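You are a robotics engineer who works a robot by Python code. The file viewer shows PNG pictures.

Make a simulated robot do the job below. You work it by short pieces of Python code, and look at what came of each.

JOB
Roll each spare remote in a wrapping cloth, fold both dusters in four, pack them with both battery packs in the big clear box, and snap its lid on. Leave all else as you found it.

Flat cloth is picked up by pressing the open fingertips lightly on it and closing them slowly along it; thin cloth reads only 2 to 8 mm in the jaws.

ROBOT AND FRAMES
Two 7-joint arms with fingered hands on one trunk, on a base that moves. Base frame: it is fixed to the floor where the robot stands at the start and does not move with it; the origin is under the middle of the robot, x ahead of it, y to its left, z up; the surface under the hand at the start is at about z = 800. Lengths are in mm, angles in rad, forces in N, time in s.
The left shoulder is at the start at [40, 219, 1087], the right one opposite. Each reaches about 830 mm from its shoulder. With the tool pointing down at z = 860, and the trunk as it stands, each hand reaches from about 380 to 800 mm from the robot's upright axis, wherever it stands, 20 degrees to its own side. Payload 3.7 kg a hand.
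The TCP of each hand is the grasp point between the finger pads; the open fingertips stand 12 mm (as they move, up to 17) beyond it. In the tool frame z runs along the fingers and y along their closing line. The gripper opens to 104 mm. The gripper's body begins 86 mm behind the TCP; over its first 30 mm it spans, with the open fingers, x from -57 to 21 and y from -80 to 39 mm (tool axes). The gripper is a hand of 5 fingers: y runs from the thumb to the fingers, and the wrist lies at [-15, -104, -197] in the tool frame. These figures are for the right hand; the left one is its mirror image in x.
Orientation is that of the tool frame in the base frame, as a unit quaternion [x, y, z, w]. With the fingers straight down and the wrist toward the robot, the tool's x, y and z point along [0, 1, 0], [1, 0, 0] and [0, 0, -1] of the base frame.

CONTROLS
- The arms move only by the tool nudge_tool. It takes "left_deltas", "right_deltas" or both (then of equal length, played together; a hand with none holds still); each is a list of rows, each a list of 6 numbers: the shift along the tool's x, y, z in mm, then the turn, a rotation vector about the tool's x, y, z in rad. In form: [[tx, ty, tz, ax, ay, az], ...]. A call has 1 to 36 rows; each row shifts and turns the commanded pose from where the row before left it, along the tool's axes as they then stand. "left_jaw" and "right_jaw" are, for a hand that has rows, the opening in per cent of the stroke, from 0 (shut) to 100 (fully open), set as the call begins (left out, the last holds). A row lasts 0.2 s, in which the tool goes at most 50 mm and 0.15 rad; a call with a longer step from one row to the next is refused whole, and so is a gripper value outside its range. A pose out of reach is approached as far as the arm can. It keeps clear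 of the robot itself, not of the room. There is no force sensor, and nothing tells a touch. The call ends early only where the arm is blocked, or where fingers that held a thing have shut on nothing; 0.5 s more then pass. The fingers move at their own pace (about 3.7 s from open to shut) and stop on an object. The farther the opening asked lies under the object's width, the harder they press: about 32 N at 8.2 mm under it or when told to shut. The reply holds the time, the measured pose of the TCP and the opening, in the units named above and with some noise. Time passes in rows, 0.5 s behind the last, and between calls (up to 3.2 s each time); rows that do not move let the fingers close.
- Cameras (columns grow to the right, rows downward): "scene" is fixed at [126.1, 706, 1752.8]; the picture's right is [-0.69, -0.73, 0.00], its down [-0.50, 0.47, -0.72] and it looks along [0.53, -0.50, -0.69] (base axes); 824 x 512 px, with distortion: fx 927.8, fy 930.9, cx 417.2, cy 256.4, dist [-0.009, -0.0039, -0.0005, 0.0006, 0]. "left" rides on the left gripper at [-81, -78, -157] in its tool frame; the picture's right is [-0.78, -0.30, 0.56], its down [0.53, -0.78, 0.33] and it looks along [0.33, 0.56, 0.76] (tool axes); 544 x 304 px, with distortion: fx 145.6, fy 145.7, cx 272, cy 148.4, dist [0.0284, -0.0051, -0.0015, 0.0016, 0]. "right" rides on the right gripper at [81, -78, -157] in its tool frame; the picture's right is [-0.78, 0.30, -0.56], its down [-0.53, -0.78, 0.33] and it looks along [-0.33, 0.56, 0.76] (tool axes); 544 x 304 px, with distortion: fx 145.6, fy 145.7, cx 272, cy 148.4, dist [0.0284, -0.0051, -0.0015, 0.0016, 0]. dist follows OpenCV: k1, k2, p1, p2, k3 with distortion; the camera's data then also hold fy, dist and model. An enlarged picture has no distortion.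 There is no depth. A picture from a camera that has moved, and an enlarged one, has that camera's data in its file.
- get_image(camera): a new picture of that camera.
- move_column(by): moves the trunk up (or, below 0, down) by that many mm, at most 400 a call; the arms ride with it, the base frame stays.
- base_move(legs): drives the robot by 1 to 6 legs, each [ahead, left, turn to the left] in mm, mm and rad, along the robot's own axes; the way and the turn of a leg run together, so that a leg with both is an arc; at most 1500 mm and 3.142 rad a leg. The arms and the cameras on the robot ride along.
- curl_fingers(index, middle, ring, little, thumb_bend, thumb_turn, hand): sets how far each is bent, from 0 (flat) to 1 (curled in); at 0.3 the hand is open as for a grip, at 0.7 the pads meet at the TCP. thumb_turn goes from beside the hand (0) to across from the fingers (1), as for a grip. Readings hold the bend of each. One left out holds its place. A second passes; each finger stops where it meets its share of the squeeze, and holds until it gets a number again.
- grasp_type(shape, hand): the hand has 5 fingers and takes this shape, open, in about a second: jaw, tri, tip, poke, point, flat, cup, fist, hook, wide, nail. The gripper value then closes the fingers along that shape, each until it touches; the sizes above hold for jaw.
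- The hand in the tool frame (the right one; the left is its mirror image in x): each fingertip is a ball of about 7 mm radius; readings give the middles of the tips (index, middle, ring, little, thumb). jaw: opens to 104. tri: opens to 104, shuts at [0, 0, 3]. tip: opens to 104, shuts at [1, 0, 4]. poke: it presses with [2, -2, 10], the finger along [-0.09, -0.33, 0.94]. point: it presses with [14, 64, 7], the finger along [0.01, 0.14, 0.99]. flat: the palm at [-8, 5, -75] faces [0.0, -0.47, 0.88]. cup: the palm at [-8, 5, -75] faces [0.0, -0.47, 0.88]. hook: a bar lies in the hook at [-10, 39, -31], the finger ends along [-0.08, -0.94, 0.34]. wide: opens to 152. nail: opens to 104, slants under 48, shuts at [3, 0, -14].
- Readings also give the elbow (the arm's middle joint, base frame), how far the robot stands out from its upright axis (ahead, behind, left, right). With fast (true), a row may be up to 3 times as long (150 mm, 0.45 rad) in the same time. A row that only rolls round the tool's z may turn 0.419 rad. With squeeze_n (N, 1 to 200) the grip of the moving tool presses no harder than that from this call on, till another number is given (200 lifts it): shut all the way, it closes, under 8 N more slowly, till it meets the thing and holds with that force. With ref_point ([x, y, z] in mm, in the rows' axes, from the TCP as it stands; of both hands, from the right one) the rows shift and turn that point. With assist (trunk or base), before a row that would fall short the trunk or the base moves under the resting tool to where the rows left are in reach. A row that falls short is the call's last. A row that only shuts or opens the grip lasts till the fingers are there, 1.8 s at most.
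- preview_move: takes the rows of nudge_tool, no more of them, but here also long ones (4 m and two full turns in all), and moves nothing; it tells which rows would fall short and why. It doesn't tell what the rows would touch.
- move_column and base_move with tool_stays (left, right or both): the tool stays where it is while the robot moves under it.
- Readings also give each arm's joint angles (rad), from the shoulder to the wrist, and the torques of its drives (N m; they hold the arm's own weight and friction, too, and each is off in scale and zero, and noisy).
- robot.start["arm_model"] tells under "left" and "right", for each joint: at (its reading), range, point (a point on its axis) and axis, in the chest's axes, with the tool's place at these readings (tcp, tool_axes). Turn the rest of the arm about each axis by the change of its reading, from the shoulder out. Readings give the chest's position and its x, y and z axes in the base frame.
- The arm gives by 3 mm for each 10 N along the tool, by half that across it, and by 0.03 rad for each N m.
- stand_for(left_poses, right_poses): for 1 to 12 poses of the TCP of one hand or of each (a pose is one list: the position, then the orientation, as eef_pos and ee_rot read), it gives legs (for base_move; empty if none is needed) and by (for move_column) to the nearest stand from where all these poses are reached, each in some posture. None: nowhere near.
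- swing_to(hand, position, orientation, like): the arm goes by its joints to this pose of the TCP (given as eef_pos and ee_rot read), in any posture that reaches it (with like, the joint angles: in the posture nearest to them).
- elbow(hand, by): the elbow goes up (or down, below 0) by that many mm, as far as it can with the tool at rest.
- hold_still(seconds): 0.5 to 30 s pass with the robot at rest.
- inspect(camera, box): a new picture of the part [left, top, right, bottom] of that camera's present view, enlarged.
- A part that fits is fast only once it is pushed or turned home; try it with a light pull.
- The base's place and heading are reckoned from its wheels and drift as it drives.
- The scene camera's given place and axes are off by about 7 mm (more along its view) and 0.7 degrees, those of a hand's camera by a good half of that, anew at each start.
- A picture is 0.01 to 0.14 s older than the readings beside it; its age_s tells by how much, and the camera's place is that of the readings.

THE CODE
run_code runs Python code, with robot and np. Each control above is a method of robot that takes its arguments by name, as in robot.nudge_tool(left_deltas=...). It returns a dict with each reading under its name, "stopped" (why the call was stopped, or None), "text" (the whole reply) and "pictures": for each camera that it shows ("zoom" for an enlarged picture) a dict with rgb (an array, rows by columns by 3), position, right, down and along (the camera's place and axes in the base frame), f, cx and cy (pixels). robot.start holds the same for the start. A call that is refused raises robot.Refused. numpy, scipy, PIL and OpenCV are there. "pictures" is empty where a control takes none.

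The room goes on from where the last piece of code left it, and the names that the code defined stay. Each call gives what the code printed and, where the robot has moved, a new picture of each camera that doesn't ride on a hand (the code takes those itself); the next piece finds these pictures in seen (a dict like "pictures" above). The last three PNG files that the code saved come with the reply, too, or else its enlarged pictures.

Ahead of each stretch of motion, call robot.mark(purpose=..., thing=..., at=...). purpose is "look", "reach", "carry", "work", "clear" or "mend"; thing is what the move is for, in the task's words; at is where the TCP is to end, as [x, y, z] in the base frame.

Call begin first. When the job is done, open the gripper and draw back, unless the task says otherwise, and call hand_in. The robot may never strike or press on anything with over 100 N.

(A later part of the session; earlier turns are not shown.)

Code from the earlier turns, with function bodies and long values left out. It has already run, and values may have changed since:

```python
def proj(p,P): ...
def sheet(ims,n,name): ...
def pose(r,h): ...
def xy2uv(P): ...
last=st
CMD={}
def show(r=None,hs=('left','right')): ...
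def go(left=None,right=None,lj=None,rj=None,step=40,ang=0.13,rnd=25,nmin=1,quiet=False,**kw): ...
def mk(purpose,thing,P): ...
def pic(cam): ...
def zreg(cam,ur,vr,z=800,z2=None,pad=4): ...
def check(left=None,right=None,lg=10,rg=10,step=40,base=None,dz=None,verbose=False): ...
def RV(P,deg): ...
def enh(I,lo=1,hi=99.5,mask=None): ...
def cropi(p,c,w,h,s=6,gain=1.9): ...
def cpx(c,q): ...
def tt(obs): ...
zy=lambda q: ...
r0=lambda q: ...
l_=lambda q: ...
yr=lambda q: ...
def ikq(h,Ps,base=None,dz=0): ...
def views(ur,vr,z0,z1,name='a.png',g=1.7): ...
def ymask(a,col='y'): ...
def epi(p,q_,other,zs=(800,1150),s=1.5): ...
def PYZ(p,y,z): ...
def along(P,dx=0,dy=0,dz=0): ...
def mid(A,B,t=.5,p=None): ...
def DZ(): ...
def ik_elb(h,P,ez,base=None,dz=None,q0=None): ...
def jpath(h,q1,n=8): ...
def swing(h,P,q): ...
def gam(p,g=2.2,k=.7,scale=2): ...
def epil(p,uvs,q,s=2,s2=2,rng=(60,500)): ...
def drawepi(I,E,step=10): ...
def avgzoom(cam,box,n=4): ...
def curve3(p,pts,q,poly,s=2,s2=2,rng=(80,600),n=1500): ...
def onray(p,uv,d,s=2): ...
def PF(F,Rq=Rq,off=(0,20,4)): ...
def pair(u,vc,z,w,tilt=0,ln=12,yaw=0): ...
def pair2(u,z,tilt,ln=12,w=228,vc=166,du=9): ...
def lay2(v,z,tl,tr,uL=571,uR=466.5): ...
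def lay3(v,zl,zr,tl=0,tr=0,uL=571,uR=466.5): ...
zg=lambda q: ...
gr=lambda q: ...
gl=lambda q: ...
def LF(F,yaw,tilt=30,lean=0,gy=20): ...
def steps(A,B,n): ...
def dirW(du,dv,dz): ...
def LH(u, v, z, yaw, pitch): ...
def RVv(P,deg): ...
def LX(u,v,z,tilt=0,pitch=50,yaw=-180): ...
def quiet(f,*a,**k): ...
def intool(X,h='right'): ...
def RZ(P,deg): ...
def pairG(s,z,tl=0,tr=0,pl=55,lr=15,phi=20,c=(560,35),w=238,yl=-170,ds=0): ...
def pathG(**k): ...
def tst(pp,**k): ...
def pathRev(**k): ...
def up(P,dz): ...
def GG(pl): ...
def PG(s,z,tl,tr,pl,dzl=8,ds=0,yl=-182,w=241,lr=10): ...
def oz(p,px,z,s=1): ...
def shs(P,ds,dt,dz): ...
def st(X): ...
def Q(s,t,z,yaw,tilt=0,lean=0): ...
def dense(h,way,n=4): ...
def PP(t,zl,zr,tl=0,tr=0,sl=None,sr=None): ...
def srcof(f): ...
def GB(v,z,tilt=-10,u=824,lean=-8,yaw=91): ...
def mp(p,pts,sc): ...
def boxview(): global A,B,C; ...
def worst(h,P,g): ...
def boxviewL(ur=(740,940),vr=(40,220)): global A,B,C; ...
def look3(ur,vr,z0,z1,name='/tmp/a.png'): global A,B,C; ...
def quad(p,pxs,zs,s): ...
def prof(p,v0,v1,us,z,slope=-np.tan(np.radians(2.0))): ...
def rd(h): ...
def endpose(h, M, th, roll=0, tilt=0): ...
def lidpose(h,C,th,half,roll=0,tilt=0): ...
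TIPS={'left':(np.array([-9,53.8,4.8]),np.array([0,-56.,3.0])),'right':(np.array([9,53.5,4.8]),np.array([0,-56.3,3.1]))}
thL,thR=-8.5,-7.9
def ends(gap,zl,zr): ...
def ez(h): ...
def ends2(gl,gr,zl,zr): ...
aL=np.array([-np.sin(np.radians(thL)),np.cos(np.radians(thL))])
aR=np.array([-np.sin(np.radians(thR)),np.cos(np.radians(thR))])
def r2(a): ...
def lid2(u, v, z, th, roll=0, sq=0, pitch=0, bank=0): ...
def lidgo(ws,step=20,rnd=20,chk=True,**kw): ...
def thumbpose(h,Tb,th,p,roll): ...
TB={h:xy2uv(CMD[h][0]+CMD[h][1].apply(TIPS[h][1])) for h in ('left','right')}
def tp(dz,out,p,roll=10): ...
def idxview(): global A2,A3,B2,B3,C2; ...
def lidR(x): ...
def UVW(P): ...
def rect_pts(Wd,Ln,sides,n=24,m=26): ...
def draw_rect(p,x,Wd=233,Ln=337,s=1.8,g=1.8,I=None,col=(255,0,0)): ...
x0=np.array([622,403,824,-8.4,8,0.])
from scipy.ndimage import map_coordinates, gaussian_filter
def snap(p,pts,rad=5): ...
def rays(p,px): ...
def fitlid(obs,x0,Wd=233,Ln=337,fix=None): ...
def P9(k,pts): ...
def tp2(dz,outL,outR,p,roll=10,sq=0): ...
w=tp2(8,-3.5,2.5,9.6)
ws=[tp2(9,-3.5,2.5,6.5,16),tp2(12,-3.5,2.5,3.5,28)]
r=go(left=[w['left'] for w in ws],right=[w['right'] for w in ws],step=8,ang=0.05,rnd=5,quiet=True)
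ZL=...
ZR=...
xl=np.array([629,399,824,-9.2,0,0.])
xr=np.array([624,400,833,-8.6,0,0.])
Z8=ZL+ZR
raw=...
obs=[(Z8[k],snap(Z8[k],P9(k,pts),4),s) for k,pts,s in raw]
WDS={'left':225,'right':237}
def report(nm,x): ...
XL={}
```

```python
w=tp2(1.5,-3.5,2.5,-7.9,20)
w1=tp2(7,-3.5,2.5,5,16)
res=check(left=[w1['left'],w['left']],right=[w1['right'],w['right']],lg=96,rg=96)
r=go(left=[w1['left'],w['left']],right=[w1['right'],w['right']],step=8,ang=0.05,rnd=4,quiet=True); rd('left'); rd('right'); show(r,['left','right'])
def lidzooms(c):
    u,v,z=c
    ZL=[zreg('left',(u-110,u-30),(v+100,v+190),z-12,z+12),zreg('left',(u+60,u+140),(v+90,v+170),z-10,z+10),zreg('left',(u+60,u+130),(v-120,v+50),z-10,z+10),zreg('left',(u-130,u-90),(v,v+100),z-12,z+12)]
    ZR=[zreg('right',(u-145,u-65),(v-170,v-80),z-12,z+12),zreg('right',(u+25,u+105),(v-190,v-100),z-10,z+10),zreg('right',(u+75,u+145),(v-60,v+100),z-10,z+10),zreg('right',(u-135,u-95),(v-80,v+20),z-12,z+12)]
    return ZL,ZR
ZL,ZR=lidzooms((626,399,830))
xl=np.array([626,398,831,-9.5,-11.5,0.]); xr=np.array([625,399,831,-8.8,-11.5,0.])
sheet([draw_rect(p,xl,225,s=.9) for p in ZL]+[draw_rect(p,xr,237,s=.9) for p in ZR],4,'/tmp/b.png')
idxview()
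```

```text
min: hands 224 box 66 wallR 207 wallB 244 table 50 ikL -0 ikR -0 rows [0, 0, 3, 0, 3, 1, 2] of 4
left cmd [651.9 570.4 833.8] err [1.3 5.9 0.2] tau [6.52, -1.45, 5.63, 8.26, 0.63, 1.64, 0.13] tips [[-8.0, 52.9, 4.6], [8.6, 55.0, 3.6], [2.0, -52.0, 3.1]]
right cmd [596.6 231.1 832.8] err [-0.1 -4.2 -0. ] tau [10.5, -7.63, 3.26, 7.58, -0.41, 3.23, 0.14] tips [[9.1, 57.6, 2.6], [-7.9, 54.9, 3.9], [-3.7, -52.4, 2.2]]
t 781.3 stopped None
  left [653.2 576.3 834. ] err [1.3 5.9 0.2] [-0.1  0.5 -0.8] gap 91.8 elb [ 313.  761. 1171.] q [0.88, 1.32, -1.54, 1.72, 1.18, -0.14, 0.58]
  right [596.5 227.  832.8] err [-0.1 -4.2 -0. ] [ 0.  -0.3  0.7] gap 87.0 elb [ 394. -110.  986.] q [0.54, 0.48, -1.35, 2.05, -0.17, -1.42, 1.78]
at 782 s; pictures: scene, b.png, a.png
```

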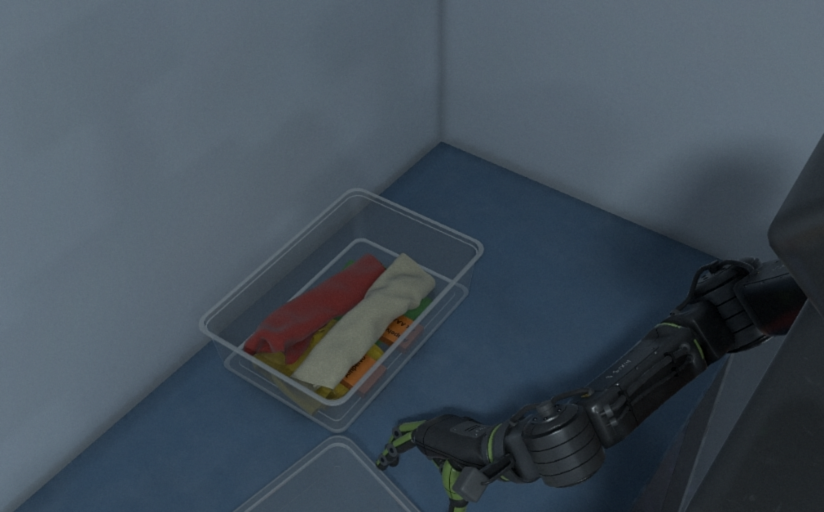

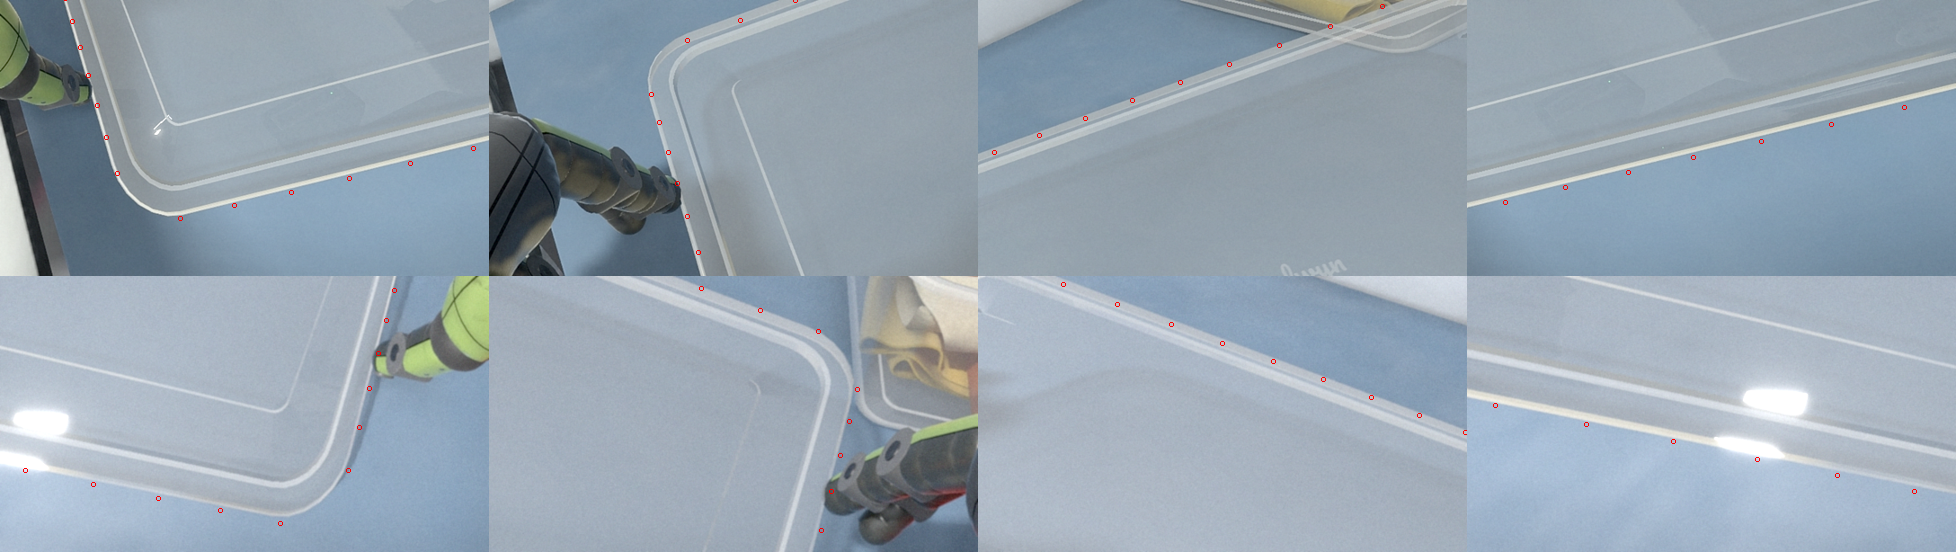

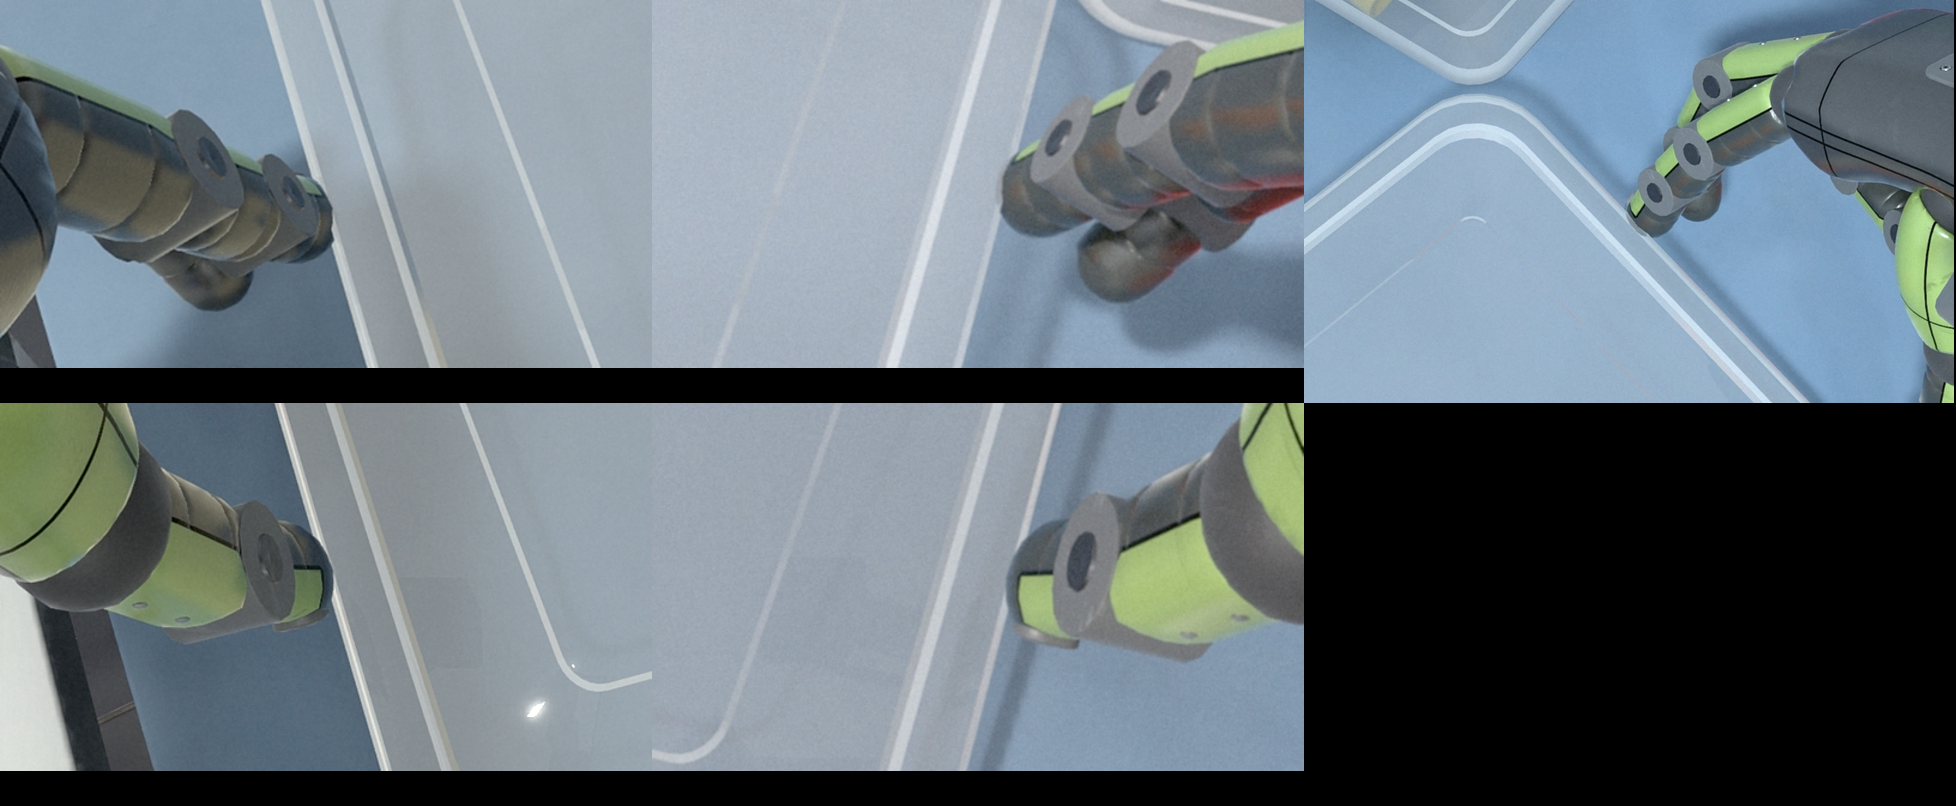

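```python
def autofit(pics,x,nm,Wd,Ln=337,sides='LRFN',rad=(14,6,3),avoid=None):
    t=np.array(last[nm+'_fingertips']); Pm=pose(last,nm); tipw=[xy2uv(Pm[0]+Pm[1].apply(t[i])) for i in (0,4)]
    for R_ in rad:
        obs=[]
        for p in pics:
            g=gaussian_filter(np.asarray(p['rgb'],float)[:,:,0],0.9); H_,W_=g.shape
            for s in sides:
                M=rect_pts(Wd,Ln,s,40,26); Pw=lidR(x).apply(M[:,:3])+x[:3]; Pn=Pw+lidR(x).apply(M[:,3:])
                ok=np.min([np.linalg.norm(Pw-q,axis=1) for q in tipw],0)>17
                a=proj(p,UVW(Pw)); b=proj(p,UVW(Pn)); pts=[]
                for i in range(len(M)-1):
                    if not ok[i] or not np.isfinite(a[i:i+2]).all() or not(12<a[i,0]<W_-12 and 12<a[i,1]<H_-12): continue
                    d=a[i+1]-a[i]; d/=np.linalg.norm(d); n=np.array([-d[1],d[0]]); n*=np.sign(n@(b[i]-a[i]))
                    ss=np.arange(-R_,R_+.01,.25)
                    pr=np.mean([map_coordinates(g,[(a[i,1]+ss*n[1]+k*d[1]),(a[i,0]+ss*n[0]+k*d[0])],order=1,mode='nearest') for k in range(-4,5)],0)
                    gr=-np.gradient(pr); pk=[j for j in range(1,len(ss)-1) if gr[j]>=gr[j-1] and gr[j]>gr[j+1] and gr[j]>0.45*gr.max()]
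                    if pk: pts.append(a[i]+ss[pk[-1]]*n)
                if len(pts)>2: obs.append((p,np.array(pts),s))
        x,e=fitlid(obs,x,Wd,Ln)
    return x,e
xl,e=autofit([ZL[0],ZL[1],ZL[2],ZL[3]],xl,'left',225,sides='LFN'); print(xl.round(1),round(e,2),report('left',xl))
xr,e=autofit(ZR,xr,'right',237,sides='RFN'); print(xr.round(1),round(e,2),report('right',xr))
ST={'left':dict(T=TB['left']+[0,0,1.5],th=thL+np.degrees(-3.5/110),p=-7.9,roll=20),'right':dict(T=TB['right']+[0,0,1.5],th=thR-np.degrees(2.5/110),p=-7.9,roll=20)}
LI=110.3
def stpose(S): return {h:thumbpose(h,S[h]['T'],S[h]['th'],S[h]['p'],S[h]['roll']) for h in S}
def stdir(s): t,q=np.radians([s['th'],s['p']]); return np.array([np.cos(q)*np.cos(t),np.cos(q)*np.sin(t),-np.sin(q)])
def stcentre(S): return np.mean([S[h]['T']+stdir(S[h])*LI/2 for h in S],0)
def stcopy(S): return {h:{k:(np.array(v) if k=='T' else v) for k,v in S[h].items()} for h in S}
def stmove(S,d=(0,0,0),dth=0,dp=0,droll=0,sq=0,bank=0):
    S=stcopy(S); c=stcentre(S); ax=S['left']['T']-S['right']['T']; ax[2]=0; ax/=np.linalg.norm(ax)
    for h,sg in (('left',1),('right',-1)):
        s=S[h]; m=s['T']+stdir(s)*LI/2-sg*sq*ax+[0,0,sg*bank]; m[:2]=c[:2]+r2(dth)@(m[:2]-c[:2]); m=m+d
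        s['th']+=dth; s['p']+=dp; s['roll']+=droll; s['T']=m-stdir(s)*LI/2
    return S
def stidx(S,out=0,down=0):
    # pivot on the forefingers: thumbs out / down by that many mm
    S=stcopy(S)
    for h,sg in (('left',1),('right',-1)):
        s=S[h]; I=s['T']+stdir(s)*LI; s['th']-=sg*np.degrees(out/LI); s['p']-=np.degrees(down/LI); s['T']=I-stdir(s)*LI
    return S
print([np.linalg.norm(stpose(ST)[h][0]-CMD[h][0]) for h in ST], stcentre(ST))
S1=stmove(ST,(-38,-110,0),6); S2=stidx(S1,11,10)
for h in ST: ikq(h,[CMD[h],stpose(stmove(ST,(-25,-30,3),2))[h],stpose(S1)[h],stpose(S2)[h],stpose(stidx(S1,0,10))[h]],dz=DZ())
```

```text
[627.4 398.8 830.7  -9.6 -11.8   1. ] 0.04 [[49.8, 174.6, -5.2], [-55.4, 175.9, 1.6]]
[ 6.261e+02  3.995e+02  8.326e+02 -8.700e+00 -1.120e+01  7.000e-01] 0.1 [[55.1, -171.5, -0.9], [-55.6, -172.3, 3.5]]
[np.float64(0.0), np.float64(0.0)] [623.74144168 400.86718108 831.08006671]
[652. 570. 834.] err 0.0 [0.91, 1.32, -1.59, 1.72, 1.26, -0.11, 0.5] elb [ 317.  759. 1172.] wr [535. 666. 999.]
[621. 541. 837.] err 0.0 [0.44, 1.34, -1.1, 1.9, 0.59, -0.25, 1.11] elb [ 286.  761. 1155.] wr [ 500.  633. 1002.]
[596. 462. 834.] err 0.0 [0.22, 1.18, -0.92, 2.1, 0.17, -0.58, 1.44] elb [ 281.  744. 1104.] wr [469. 545. 999.]
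[598. 468. 829.] err 0.0 [0.15, 1.2, -0.88, 2.04, 0.06, -0.39, 1.44] elb [ 272.  746. 1106.] wr [466. 565. 981.]
[597. 462. 829.] err 0.0 [0.07, 1.14, -0.81, 2.09, -0.04, -0.52, 1.53] elb [ 264.  740. 1090.] wr [456. 546. 981.]
[597. 231. 833.] err 0.0 [0.53, 0.47, -1.36, 2.04, -0.18, -1.42, 1.78] elb [ 398. -107.  983.] wr [454. 180. 998.]
[578. 200. 836.] err 0.0 [0.51, 0.6, -1.37, 2.15, -0.18, -1.38, 1.78] elb [ 382. -144.  996.] wr [ 437.  145. 1001.]
[576. 119. 833.] err 0.0 [0.5, 0.92, -1.35, 2.22, -0.13, -1.1, 1.8] elb [ 351. -221. 1051.] wr [440.  54. 998.]
[578. 114. 828.] err 0.0 [0.47, 0.97, -1.37, 2.19, -0.27, -0.94, 1.81] elb [ 339. -231. 1059.] wr [434.  35. 980.]
[577. 119. 828.] err 0.0 [0.44, 0.91, -1.35, 2.2, -0.31, -1.08, 1.85] elb [ 339. -219. 1042.] wr [427.  55. 980.]
at 782 s; pictures: none, as the robot has not moved
```

```python
def stgo(Ss,step=12,ang=0.05,rnd=15,quiet=False,**kw):
    global ST
    Ls=[stpose(S)['left'] for S in Ss]; Rs=[stpose(S)['right'] for S in Ss]
    res=check(left=Ls,right=Rs,lg=96,rg=96).min(0)
    assert res[2]>22 and res[3]>10 and res[5]>-2 and res[6]>-2,res
    r=go(left=Ls,right=Rs,step=step,ang=ang,rnd=rnd,quiet=True,**kw)
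    if not r['stopped']: ST=Ss[-1]
    rd('left'); rd('right'); show(r,['left','right']); return r
mk('carry','lid onto the big clear box',stpose(S1)['left'])
r=stgo([stmove(ST,(-18,-28,3),1.5,2),stmove(ST,(-34,-80,3),4.5,2),S1],step=12)
idxview()
```

```text
min: hands 244 box 72 wallR 95 wallB 258 table 50 ikL -0 ikR -0 rows [2, 0, 4, 0, 4, 1, 3] of 5
left cmd [596.  462.4 833.8] err [1.3 5.8 0.4] tau [5.35, -0.03, 3.32, 9.69, 0.55, 3.62, 0.14] tips [[-8.0, 52.9, 4.6], [8.6, 55.0, 3.6], [1.7, -52.6, 2.4]]
right cmd [576.5 119.2 832.8] err [ 0.6 -5.  -1.3] tau [8.46, -3.61, 3.88, 8.99, -0.46, 3.62, 0.34] tips [[7.6, 54.4, 4.1], [-7.9, 54.9, 3.9], [-4.6, -53.2, 2.0]]
t 784.6 stopped None
  left [597.4 468.2 834.2] err [1.3 5.8 0.4] [-0.5  0.8 -0.8] gap 91.8 elb [ 284.  747. 1109.] q [0.27, 1.2, -0.98, 2.1, 0.14, -0.6, 1.49]
  right [577.1 114.2 831.5] err [ 0.6 -5.  -1.3] [-0.  -0.6  1. ] gap 89.5 elb [ 346. -220. 1053.] q [0.5, 0.92, -1.33, 2.22, -0.12, -1.1, 1.79]
at 787 s; pictures: scene, a.png
```

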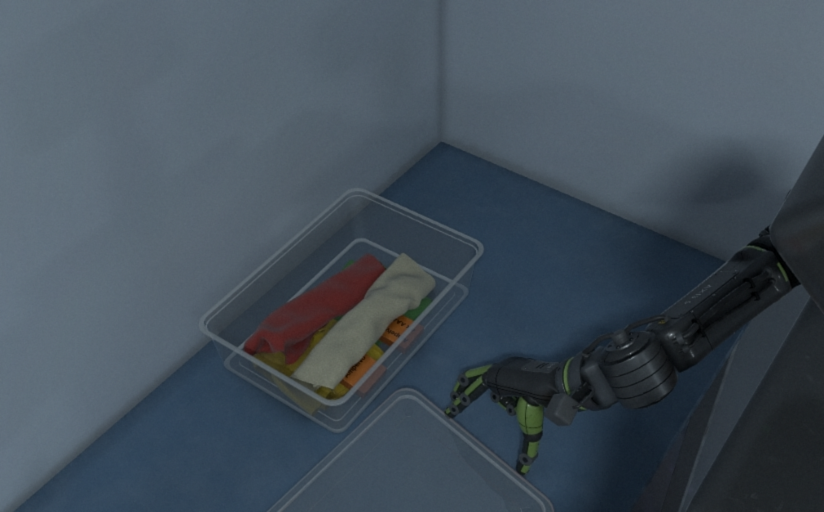

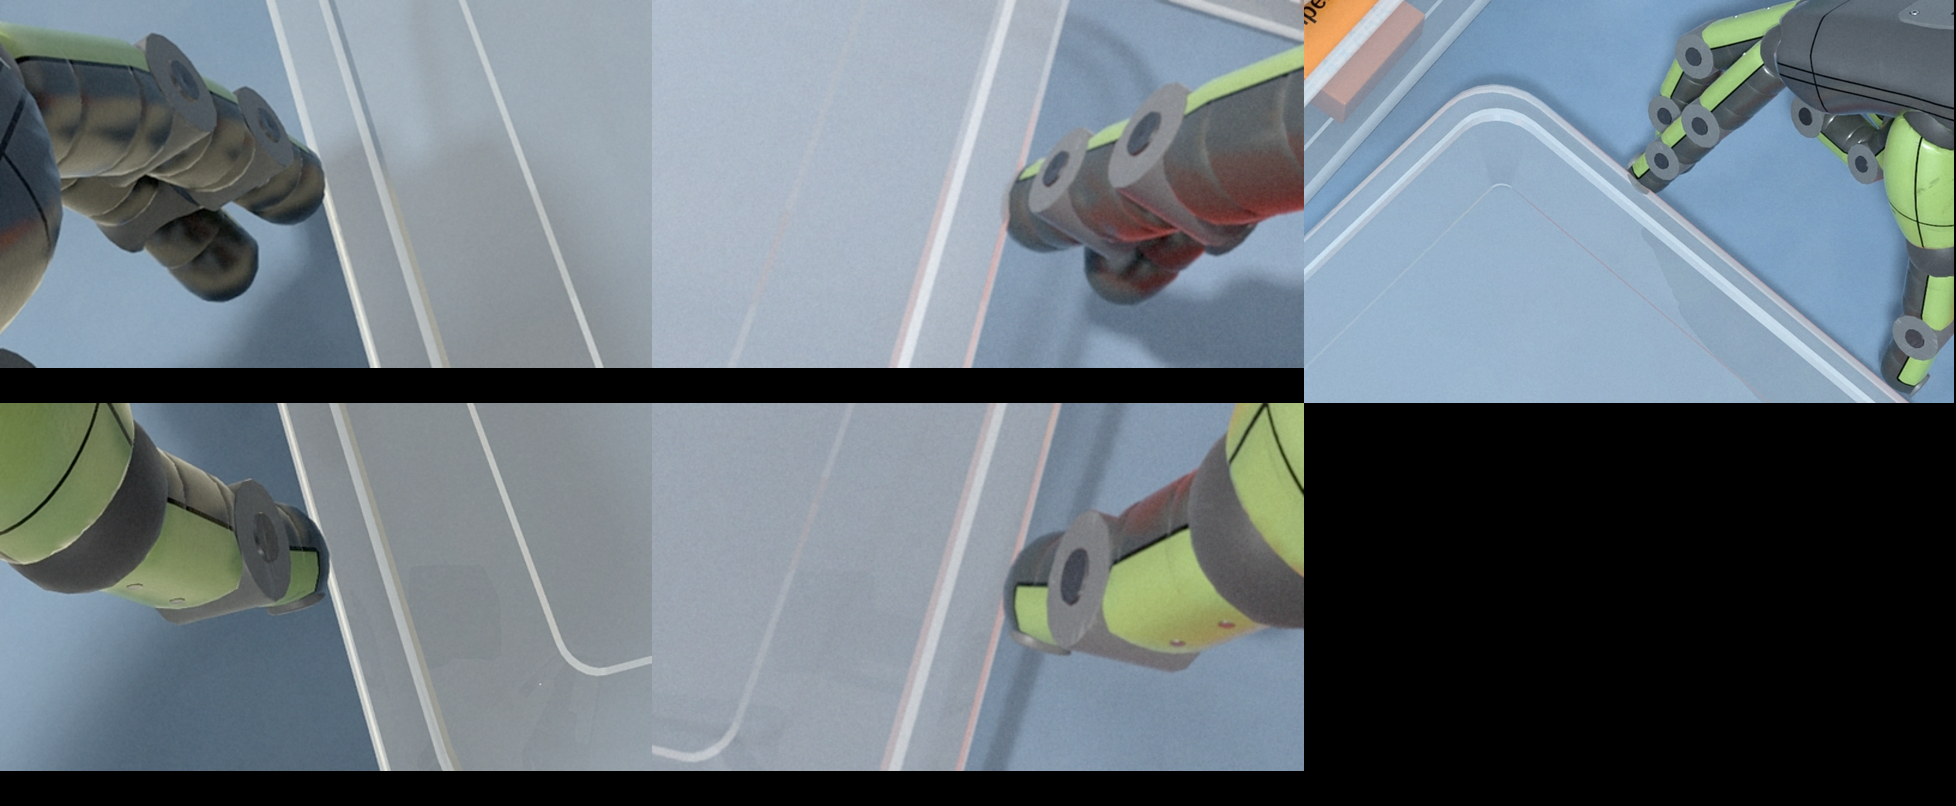

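```python
mk('mend','lid: thumbs lower on its skirt',CMD['left'])
Sb=stmove(ST,(0,0,-1))
r=stgo([stidx(Sb,11,1),stidx(Sb,11,7.5),stidx(Sb,0,7.5)],step=6,ang=0.05,rnd=4)
idxview()
c=stcentre(ST); print(c)
def lidzooms(c,th=0,pit=0):
    f=lambda cam,a,b,da=42,db=42: (lambda q: zreg(cam,(q[0]-da,q[0]+da),(q[1]-db,q[1]+db),q[2]-10,q[2]+10))(np.array(c)+lidR([0,0,0,th,pit,0]).apply([a,b,0]))
    return [f('left',-85,140),f('left',85,140),f('left',112,-30,30,80),f('left',-112,50,20,50)],[f('right',-85,-140),f('right',85,-140),f('right',112,30,30,80),f('right',-112,-50,20,50)]
ZL,ZR=lidzooms(c,-3,-11.5)
xl=xl+[-38,-110,0,6,0,0]; xr=xr+[-38,-110,0,6,0,0]
xl,e=autofit(ZL,xl,'left',225,sides='LFN'); print(xl.round(1),round(e,2),report('left',xl))
xr,e=autofit(ZR,xr,'right',237,sides='RFN'); print(xr.round(1),round(e,2),report('right',xr))
sheet([draw_rect(p,xl,225,s=.9) for p in ZL]+[draw_rect(p,xr,237,s=.9) for p in ZR],4,'/tmp/b.png')
```

```text
min: hands 245 box 88 wallR 86 wallB 305 table 41 ikL -0 ikR -0 rows [1, 0, 0, 0, 1, 1, 1] of 2
left cmd [596.5 462.4 829.1] err [0.9 4.7 1. ] tau [5.26, 1.7, 2.76, 9.71, 0.29, 3.81, -0.03] tips [[-8.8, 55.1, 4.0], [8.6, 55.0, 3.6], [2.9, -55.3, 2.4]]
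right cmd [576.9 119.2 828.2] err [ 0.8 -6.  -0.3] tau [7.21, -3.75, 2.42, 9.21, -0.51, 3.56, 0.17] tips [[10.2, 55.2, 4.1], [-7.9, 54.9, 3.9], [-2.5, -52.2, 1.9]]
t 789.0 stopped None
  left [597.5 467.  830.1] err [0.9 4.7 1. ] [-0.3  0.5 -1.4] gap 93.6 elb [ 271.  744. 1098.] q [0.15, 1.17, -0.89, 2.09, -0.01, -0.57, 1.56]
  right [577.7 113.2 827.9] err [ 0.8 -6.  -0.3] [-0.2 -0.2  1.3] gap 87.7 elb [ 334. -219. 1045.] q [0.43, 0.92, -1.31, 2.2, -0.26, -1.08, 1.83]
[586.38128339 290.82510219 826.38603433]
[590.6 287.7 829.7  -3.7 -12.2   0.9] 0.24 [[51.1, 175.1, -3.5], [-59.9, 175.9, -3.3]]
[ 5.893e+02  2.885e+02  8.318e+02 -3.400e+00 -1.090e+01  8.000e-01] 0.06 [[54.0, -170.5, -1.7], [-54.1, -172.1, -3.6]]
at 790 s; pictures: scene, a.png, b.png
```

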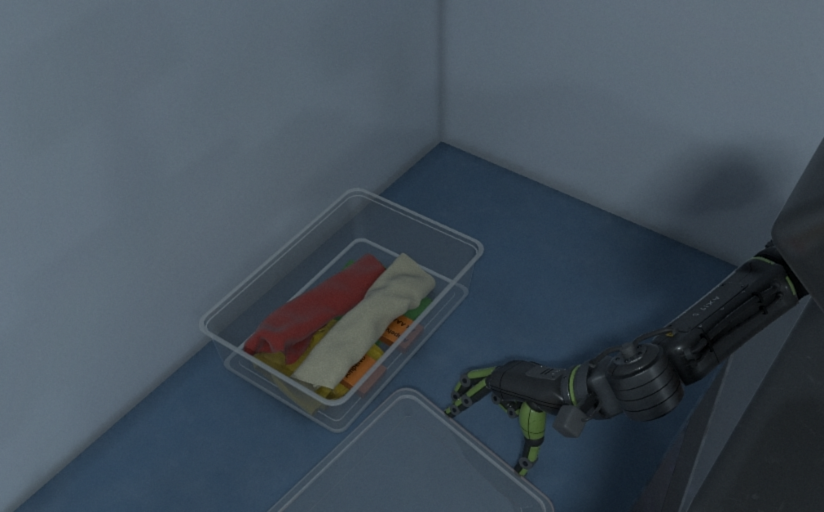

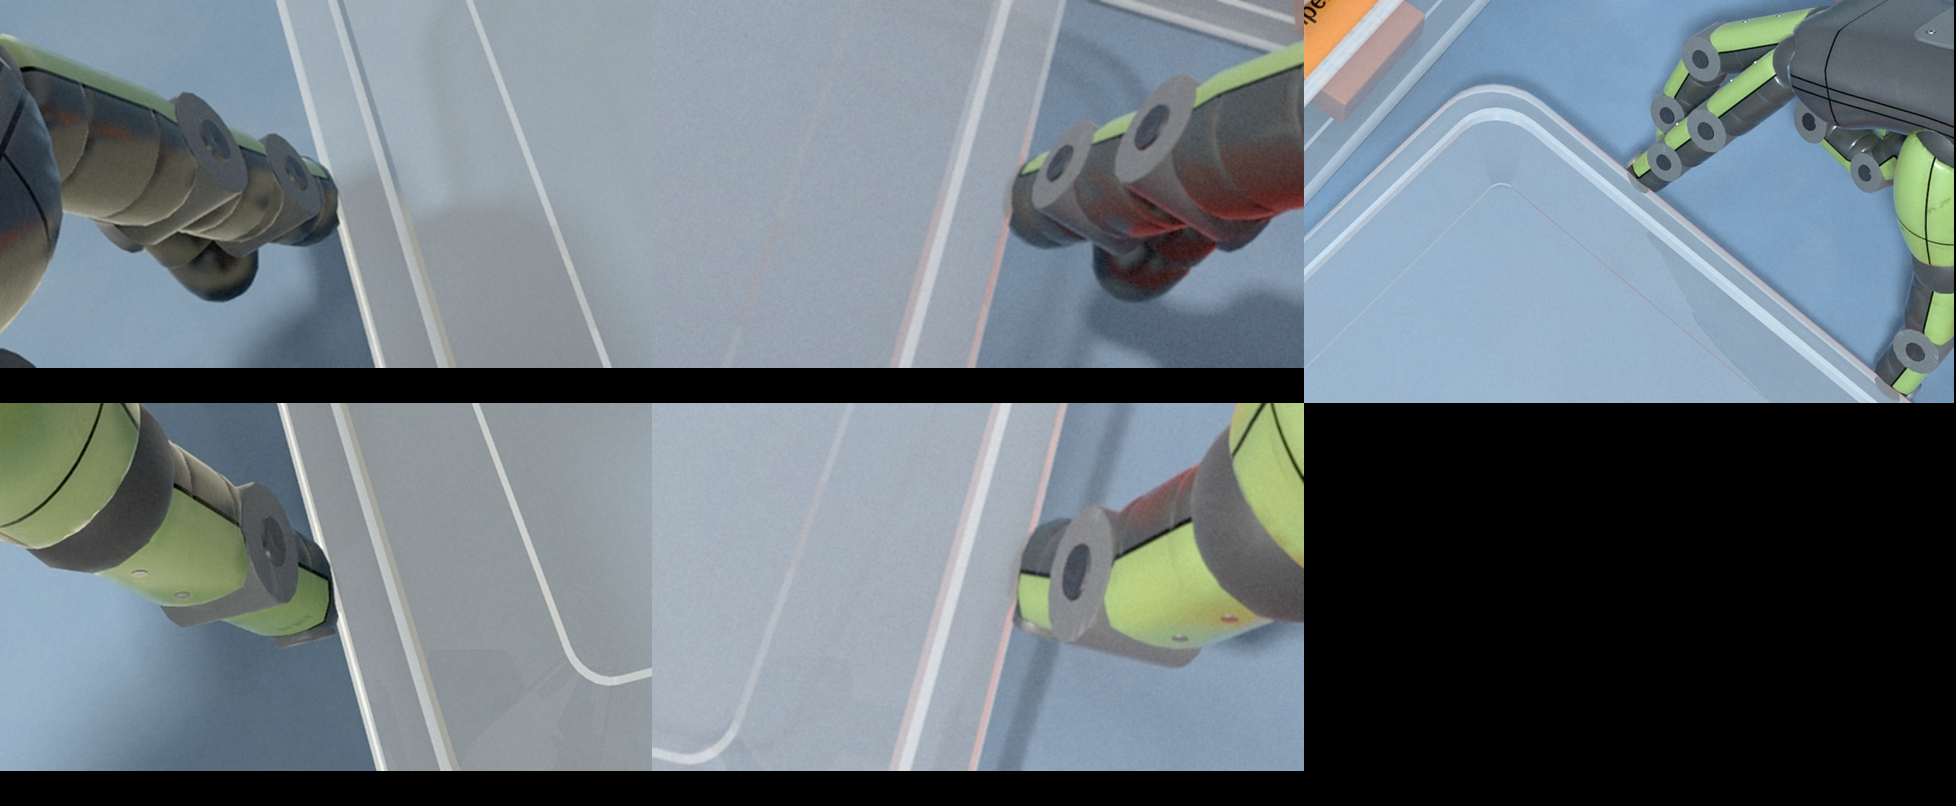

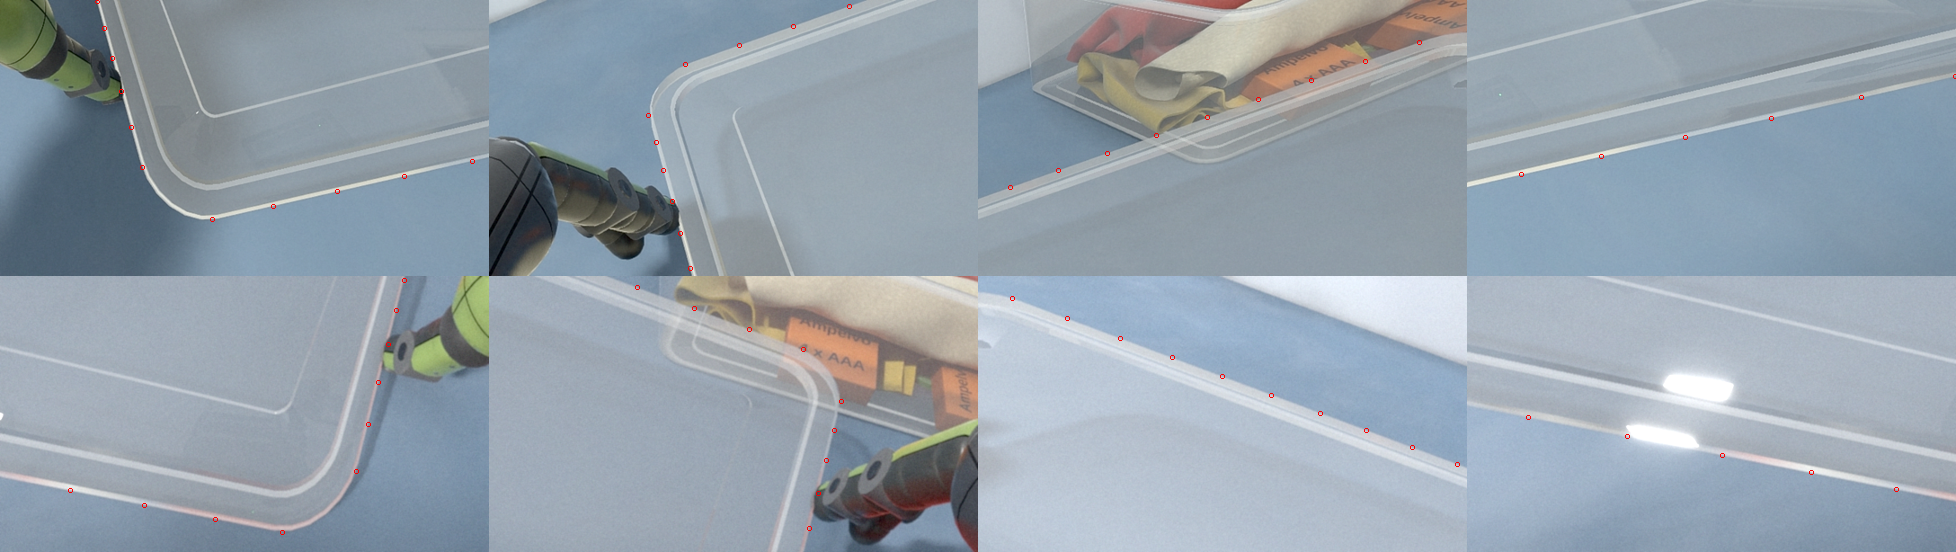

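```python
c=stcentre(ST)
def stat(u,v,z,th,p,**kw):
    c=stcentre(ST); t0=(ST['left']['th']+ST['right']['th'])/2; p0=(ST['left']['p']+ST['right']['p'])/2
    return stmove(ST,np.array([u,v,z])-c,th-t0,p-p0,**kw)
print((ST['left']['th']+ST['right']['th'])/2,ST['left']['p'])
Ss=[stat(582,288,870,-3.5,-6),stat(588,278,920,-3,-2),stat(700,165,925,-1,-.3),stat(825,56,918,1.3,-.3)]
for h in ST: ikq(h,[stpose(S)[h] for S in Ss],dz=DZ())
mk('carry','lid onto the big clear box',stpose(Ss[-1])['left'])
r=stgo(Ss,step=22,ang=0.05,rnd=25)
La=pic('left'); Ra=pic('right')
C=zreg('scene',(715,965),(-125,230),800,930)
sheet([gam(La,1.6,.8,1.8),gam(Ra,1.6,.8,1.8),gam(C,1.8,.8,1.1)],2,'/tmp/a.png')
```

```text
-3.7626121685386096 -11.795905225277583
[592. 460. 873.] err 0.0 [0.31, 1.25, -0.93, 2.21, 0.33, -0.67, 1.4] elb [ 286.  753. 1128.] wr [ 470.  541. 1042.]
[596. 450. 923.] err 0.0 [0.48, 1.26, -0.9, 2.3, 0.62, -0.86, 1.29] elb [ 302.  754. 1140.] wr [ 486.  529. 1100.]
[702. 337. 928.] err 0.0 [0.8, 0.71, -1.02, 1.95, 0.6, -1.19, 1.24] elb [ 429.  651. 1065.] wr [ 595.  413. 1109.]
[820. 228. 921.] err 0.0 [1.01, 0.23, -1.08, 1.29, 0.56, -1.1, 1.16] elb [ 511.  513. 1074.] wr [ 710.  299. 1102.]
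[574. 116. 872.] err 0.0 [0.55, 0.95, -1.28, 2.33, 0.03, -1.18, 1.72] elb [ 355. -229. 1065.] wr [ 443.   50. 1041.]
[581. 106. 922.] err 0.0 [0.7, 1.01, -1.2, 2.41, 0.34, -1.24, 1.64] elb [ 370. -240. 1095.] wr [ 464.   38. 1099.]
[699.  -7. 927.] err 0.0 [0.85, 1.14, -1.11, 1.94, 0.88, -0.84, 1.11] elb [ 363. -262. 1141.] wr [ 589.  -79. 1108.]
[ 831. -116.  920.] err 0.0 [0.97, 0.87, -0.93, 1.11, 1.38, -0.85, 0.21] elb [ 432. -212. 1119.] wr [ 724. -192. 1101.]
min: hands 244 box 20 wallR 51 wallB 71 table 62 ikL -0 ikR -0 rows [9, 10, 6, 12, 0, 1, 10] of 13
left cmd [820.4 227.8 920.6] err [-0.8  1.2  1.1] tau [15.78, -8.46, 5.62, 6.23, 0.99, 2.47, 0.36] tips [[-9.6, 59.0, 2.0], [8.6, 55.0, 3.6], [3.3, -53.1, 1.8]]
right cmd [ 831.2 -115.8  919.7] err [-0.8 -8.1 -1.7] tau [14.48, -4.02, 5.39, 6.79, 2.24, 0.5, 0.16] tips [[8.6, 51.9, 5.7], [-7.9, 54.9, 3.9], [-1.2, -52.2, 1.6]]
t 794.2 stopped None
  left [819.6 229.  921.7] err [-0.8  1.2  1.1] [-0.   0.2  0. ] gap 89.5 elb [ 508.  516. 1073.] q [1.0, 0.23, -1.07, 1.31, 0.55, -1.12, 1.16]
  right [ 830.4 -123.9  918. ] err [-0.8 -8.1 -1.7] [-0.5 -0.   1. ] gap 89.9 elb [ 427. -220. 1138.] q [1.06, 0.92, -1.12, 1.12, 1.48, -0.77, 0.24]
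at 796 s; pictures: scene, a.png
```

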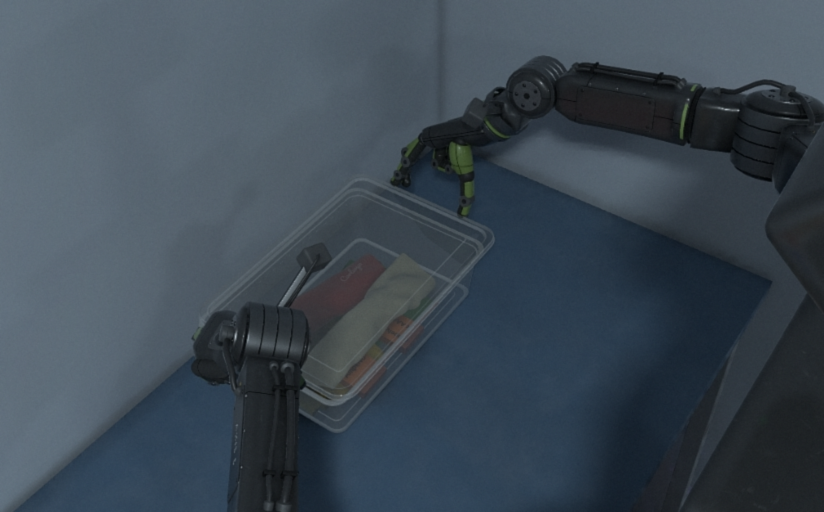

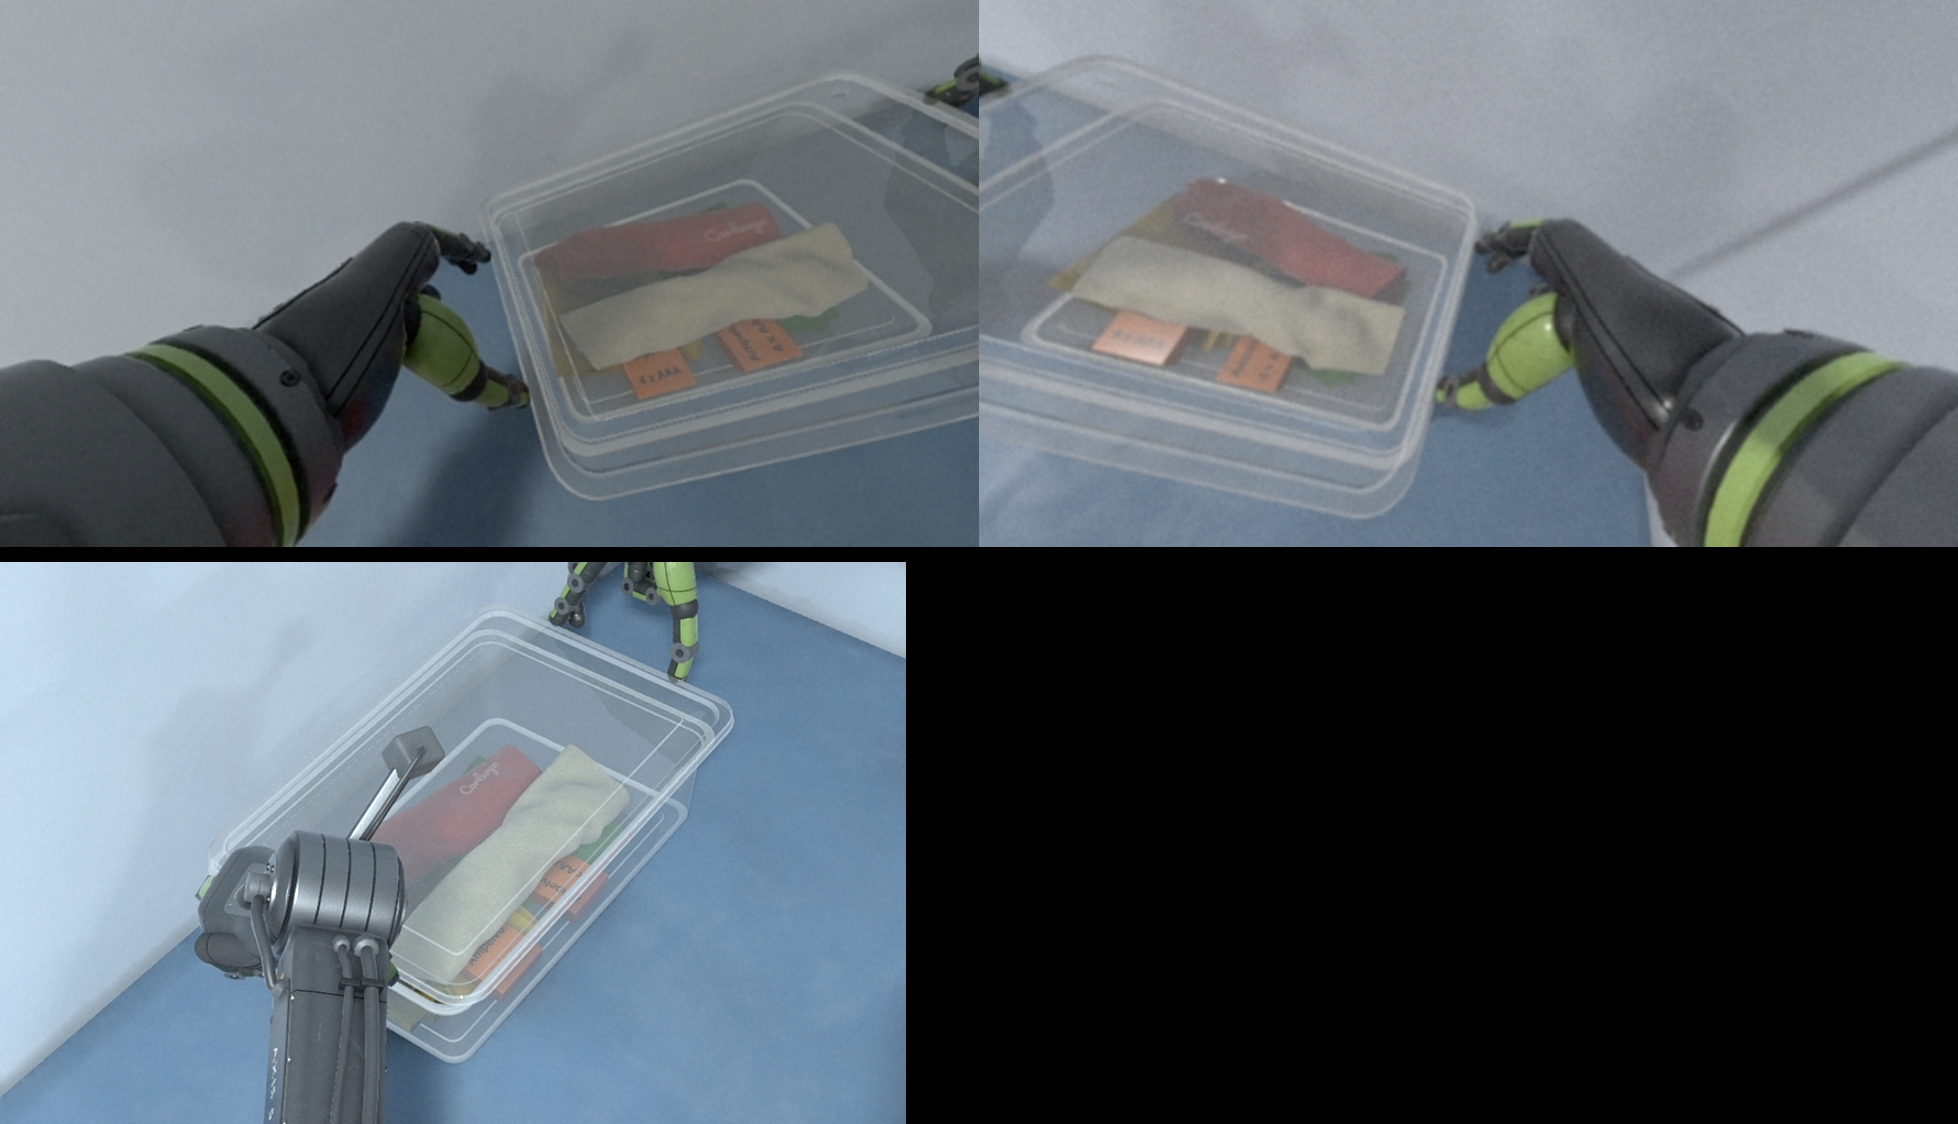

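```python
def corners(z0=875,z1=925):
    return [zreg('left',(700,770),(165,235),z0,z1),zreg('left',(900,965),(165,235),z0,z1),zreg('right',(700,770),(-130,-60),z0,z1),zreg('right',(900,965),(-130,-60),z0,z1)]
K=corners()
sheet([gam(K[1],1.9,.9,1.8),gam(K[3],1.6,.9,1.8),gam(K[0],1.9,.9,1.8),gam(K[2],1.6,.9,1.8)],2,'/tmp/a.png')
print([xy2uv(k['position']).round() for k in K])
```

```text
[array([ 747.,  198., 1097.]), array([ 747.,  198., 1097.]), array([ 755.,  -96., 1094.]), array([ 755.,  -96., 1094.])]
at 796 s; pictures: a.png
```

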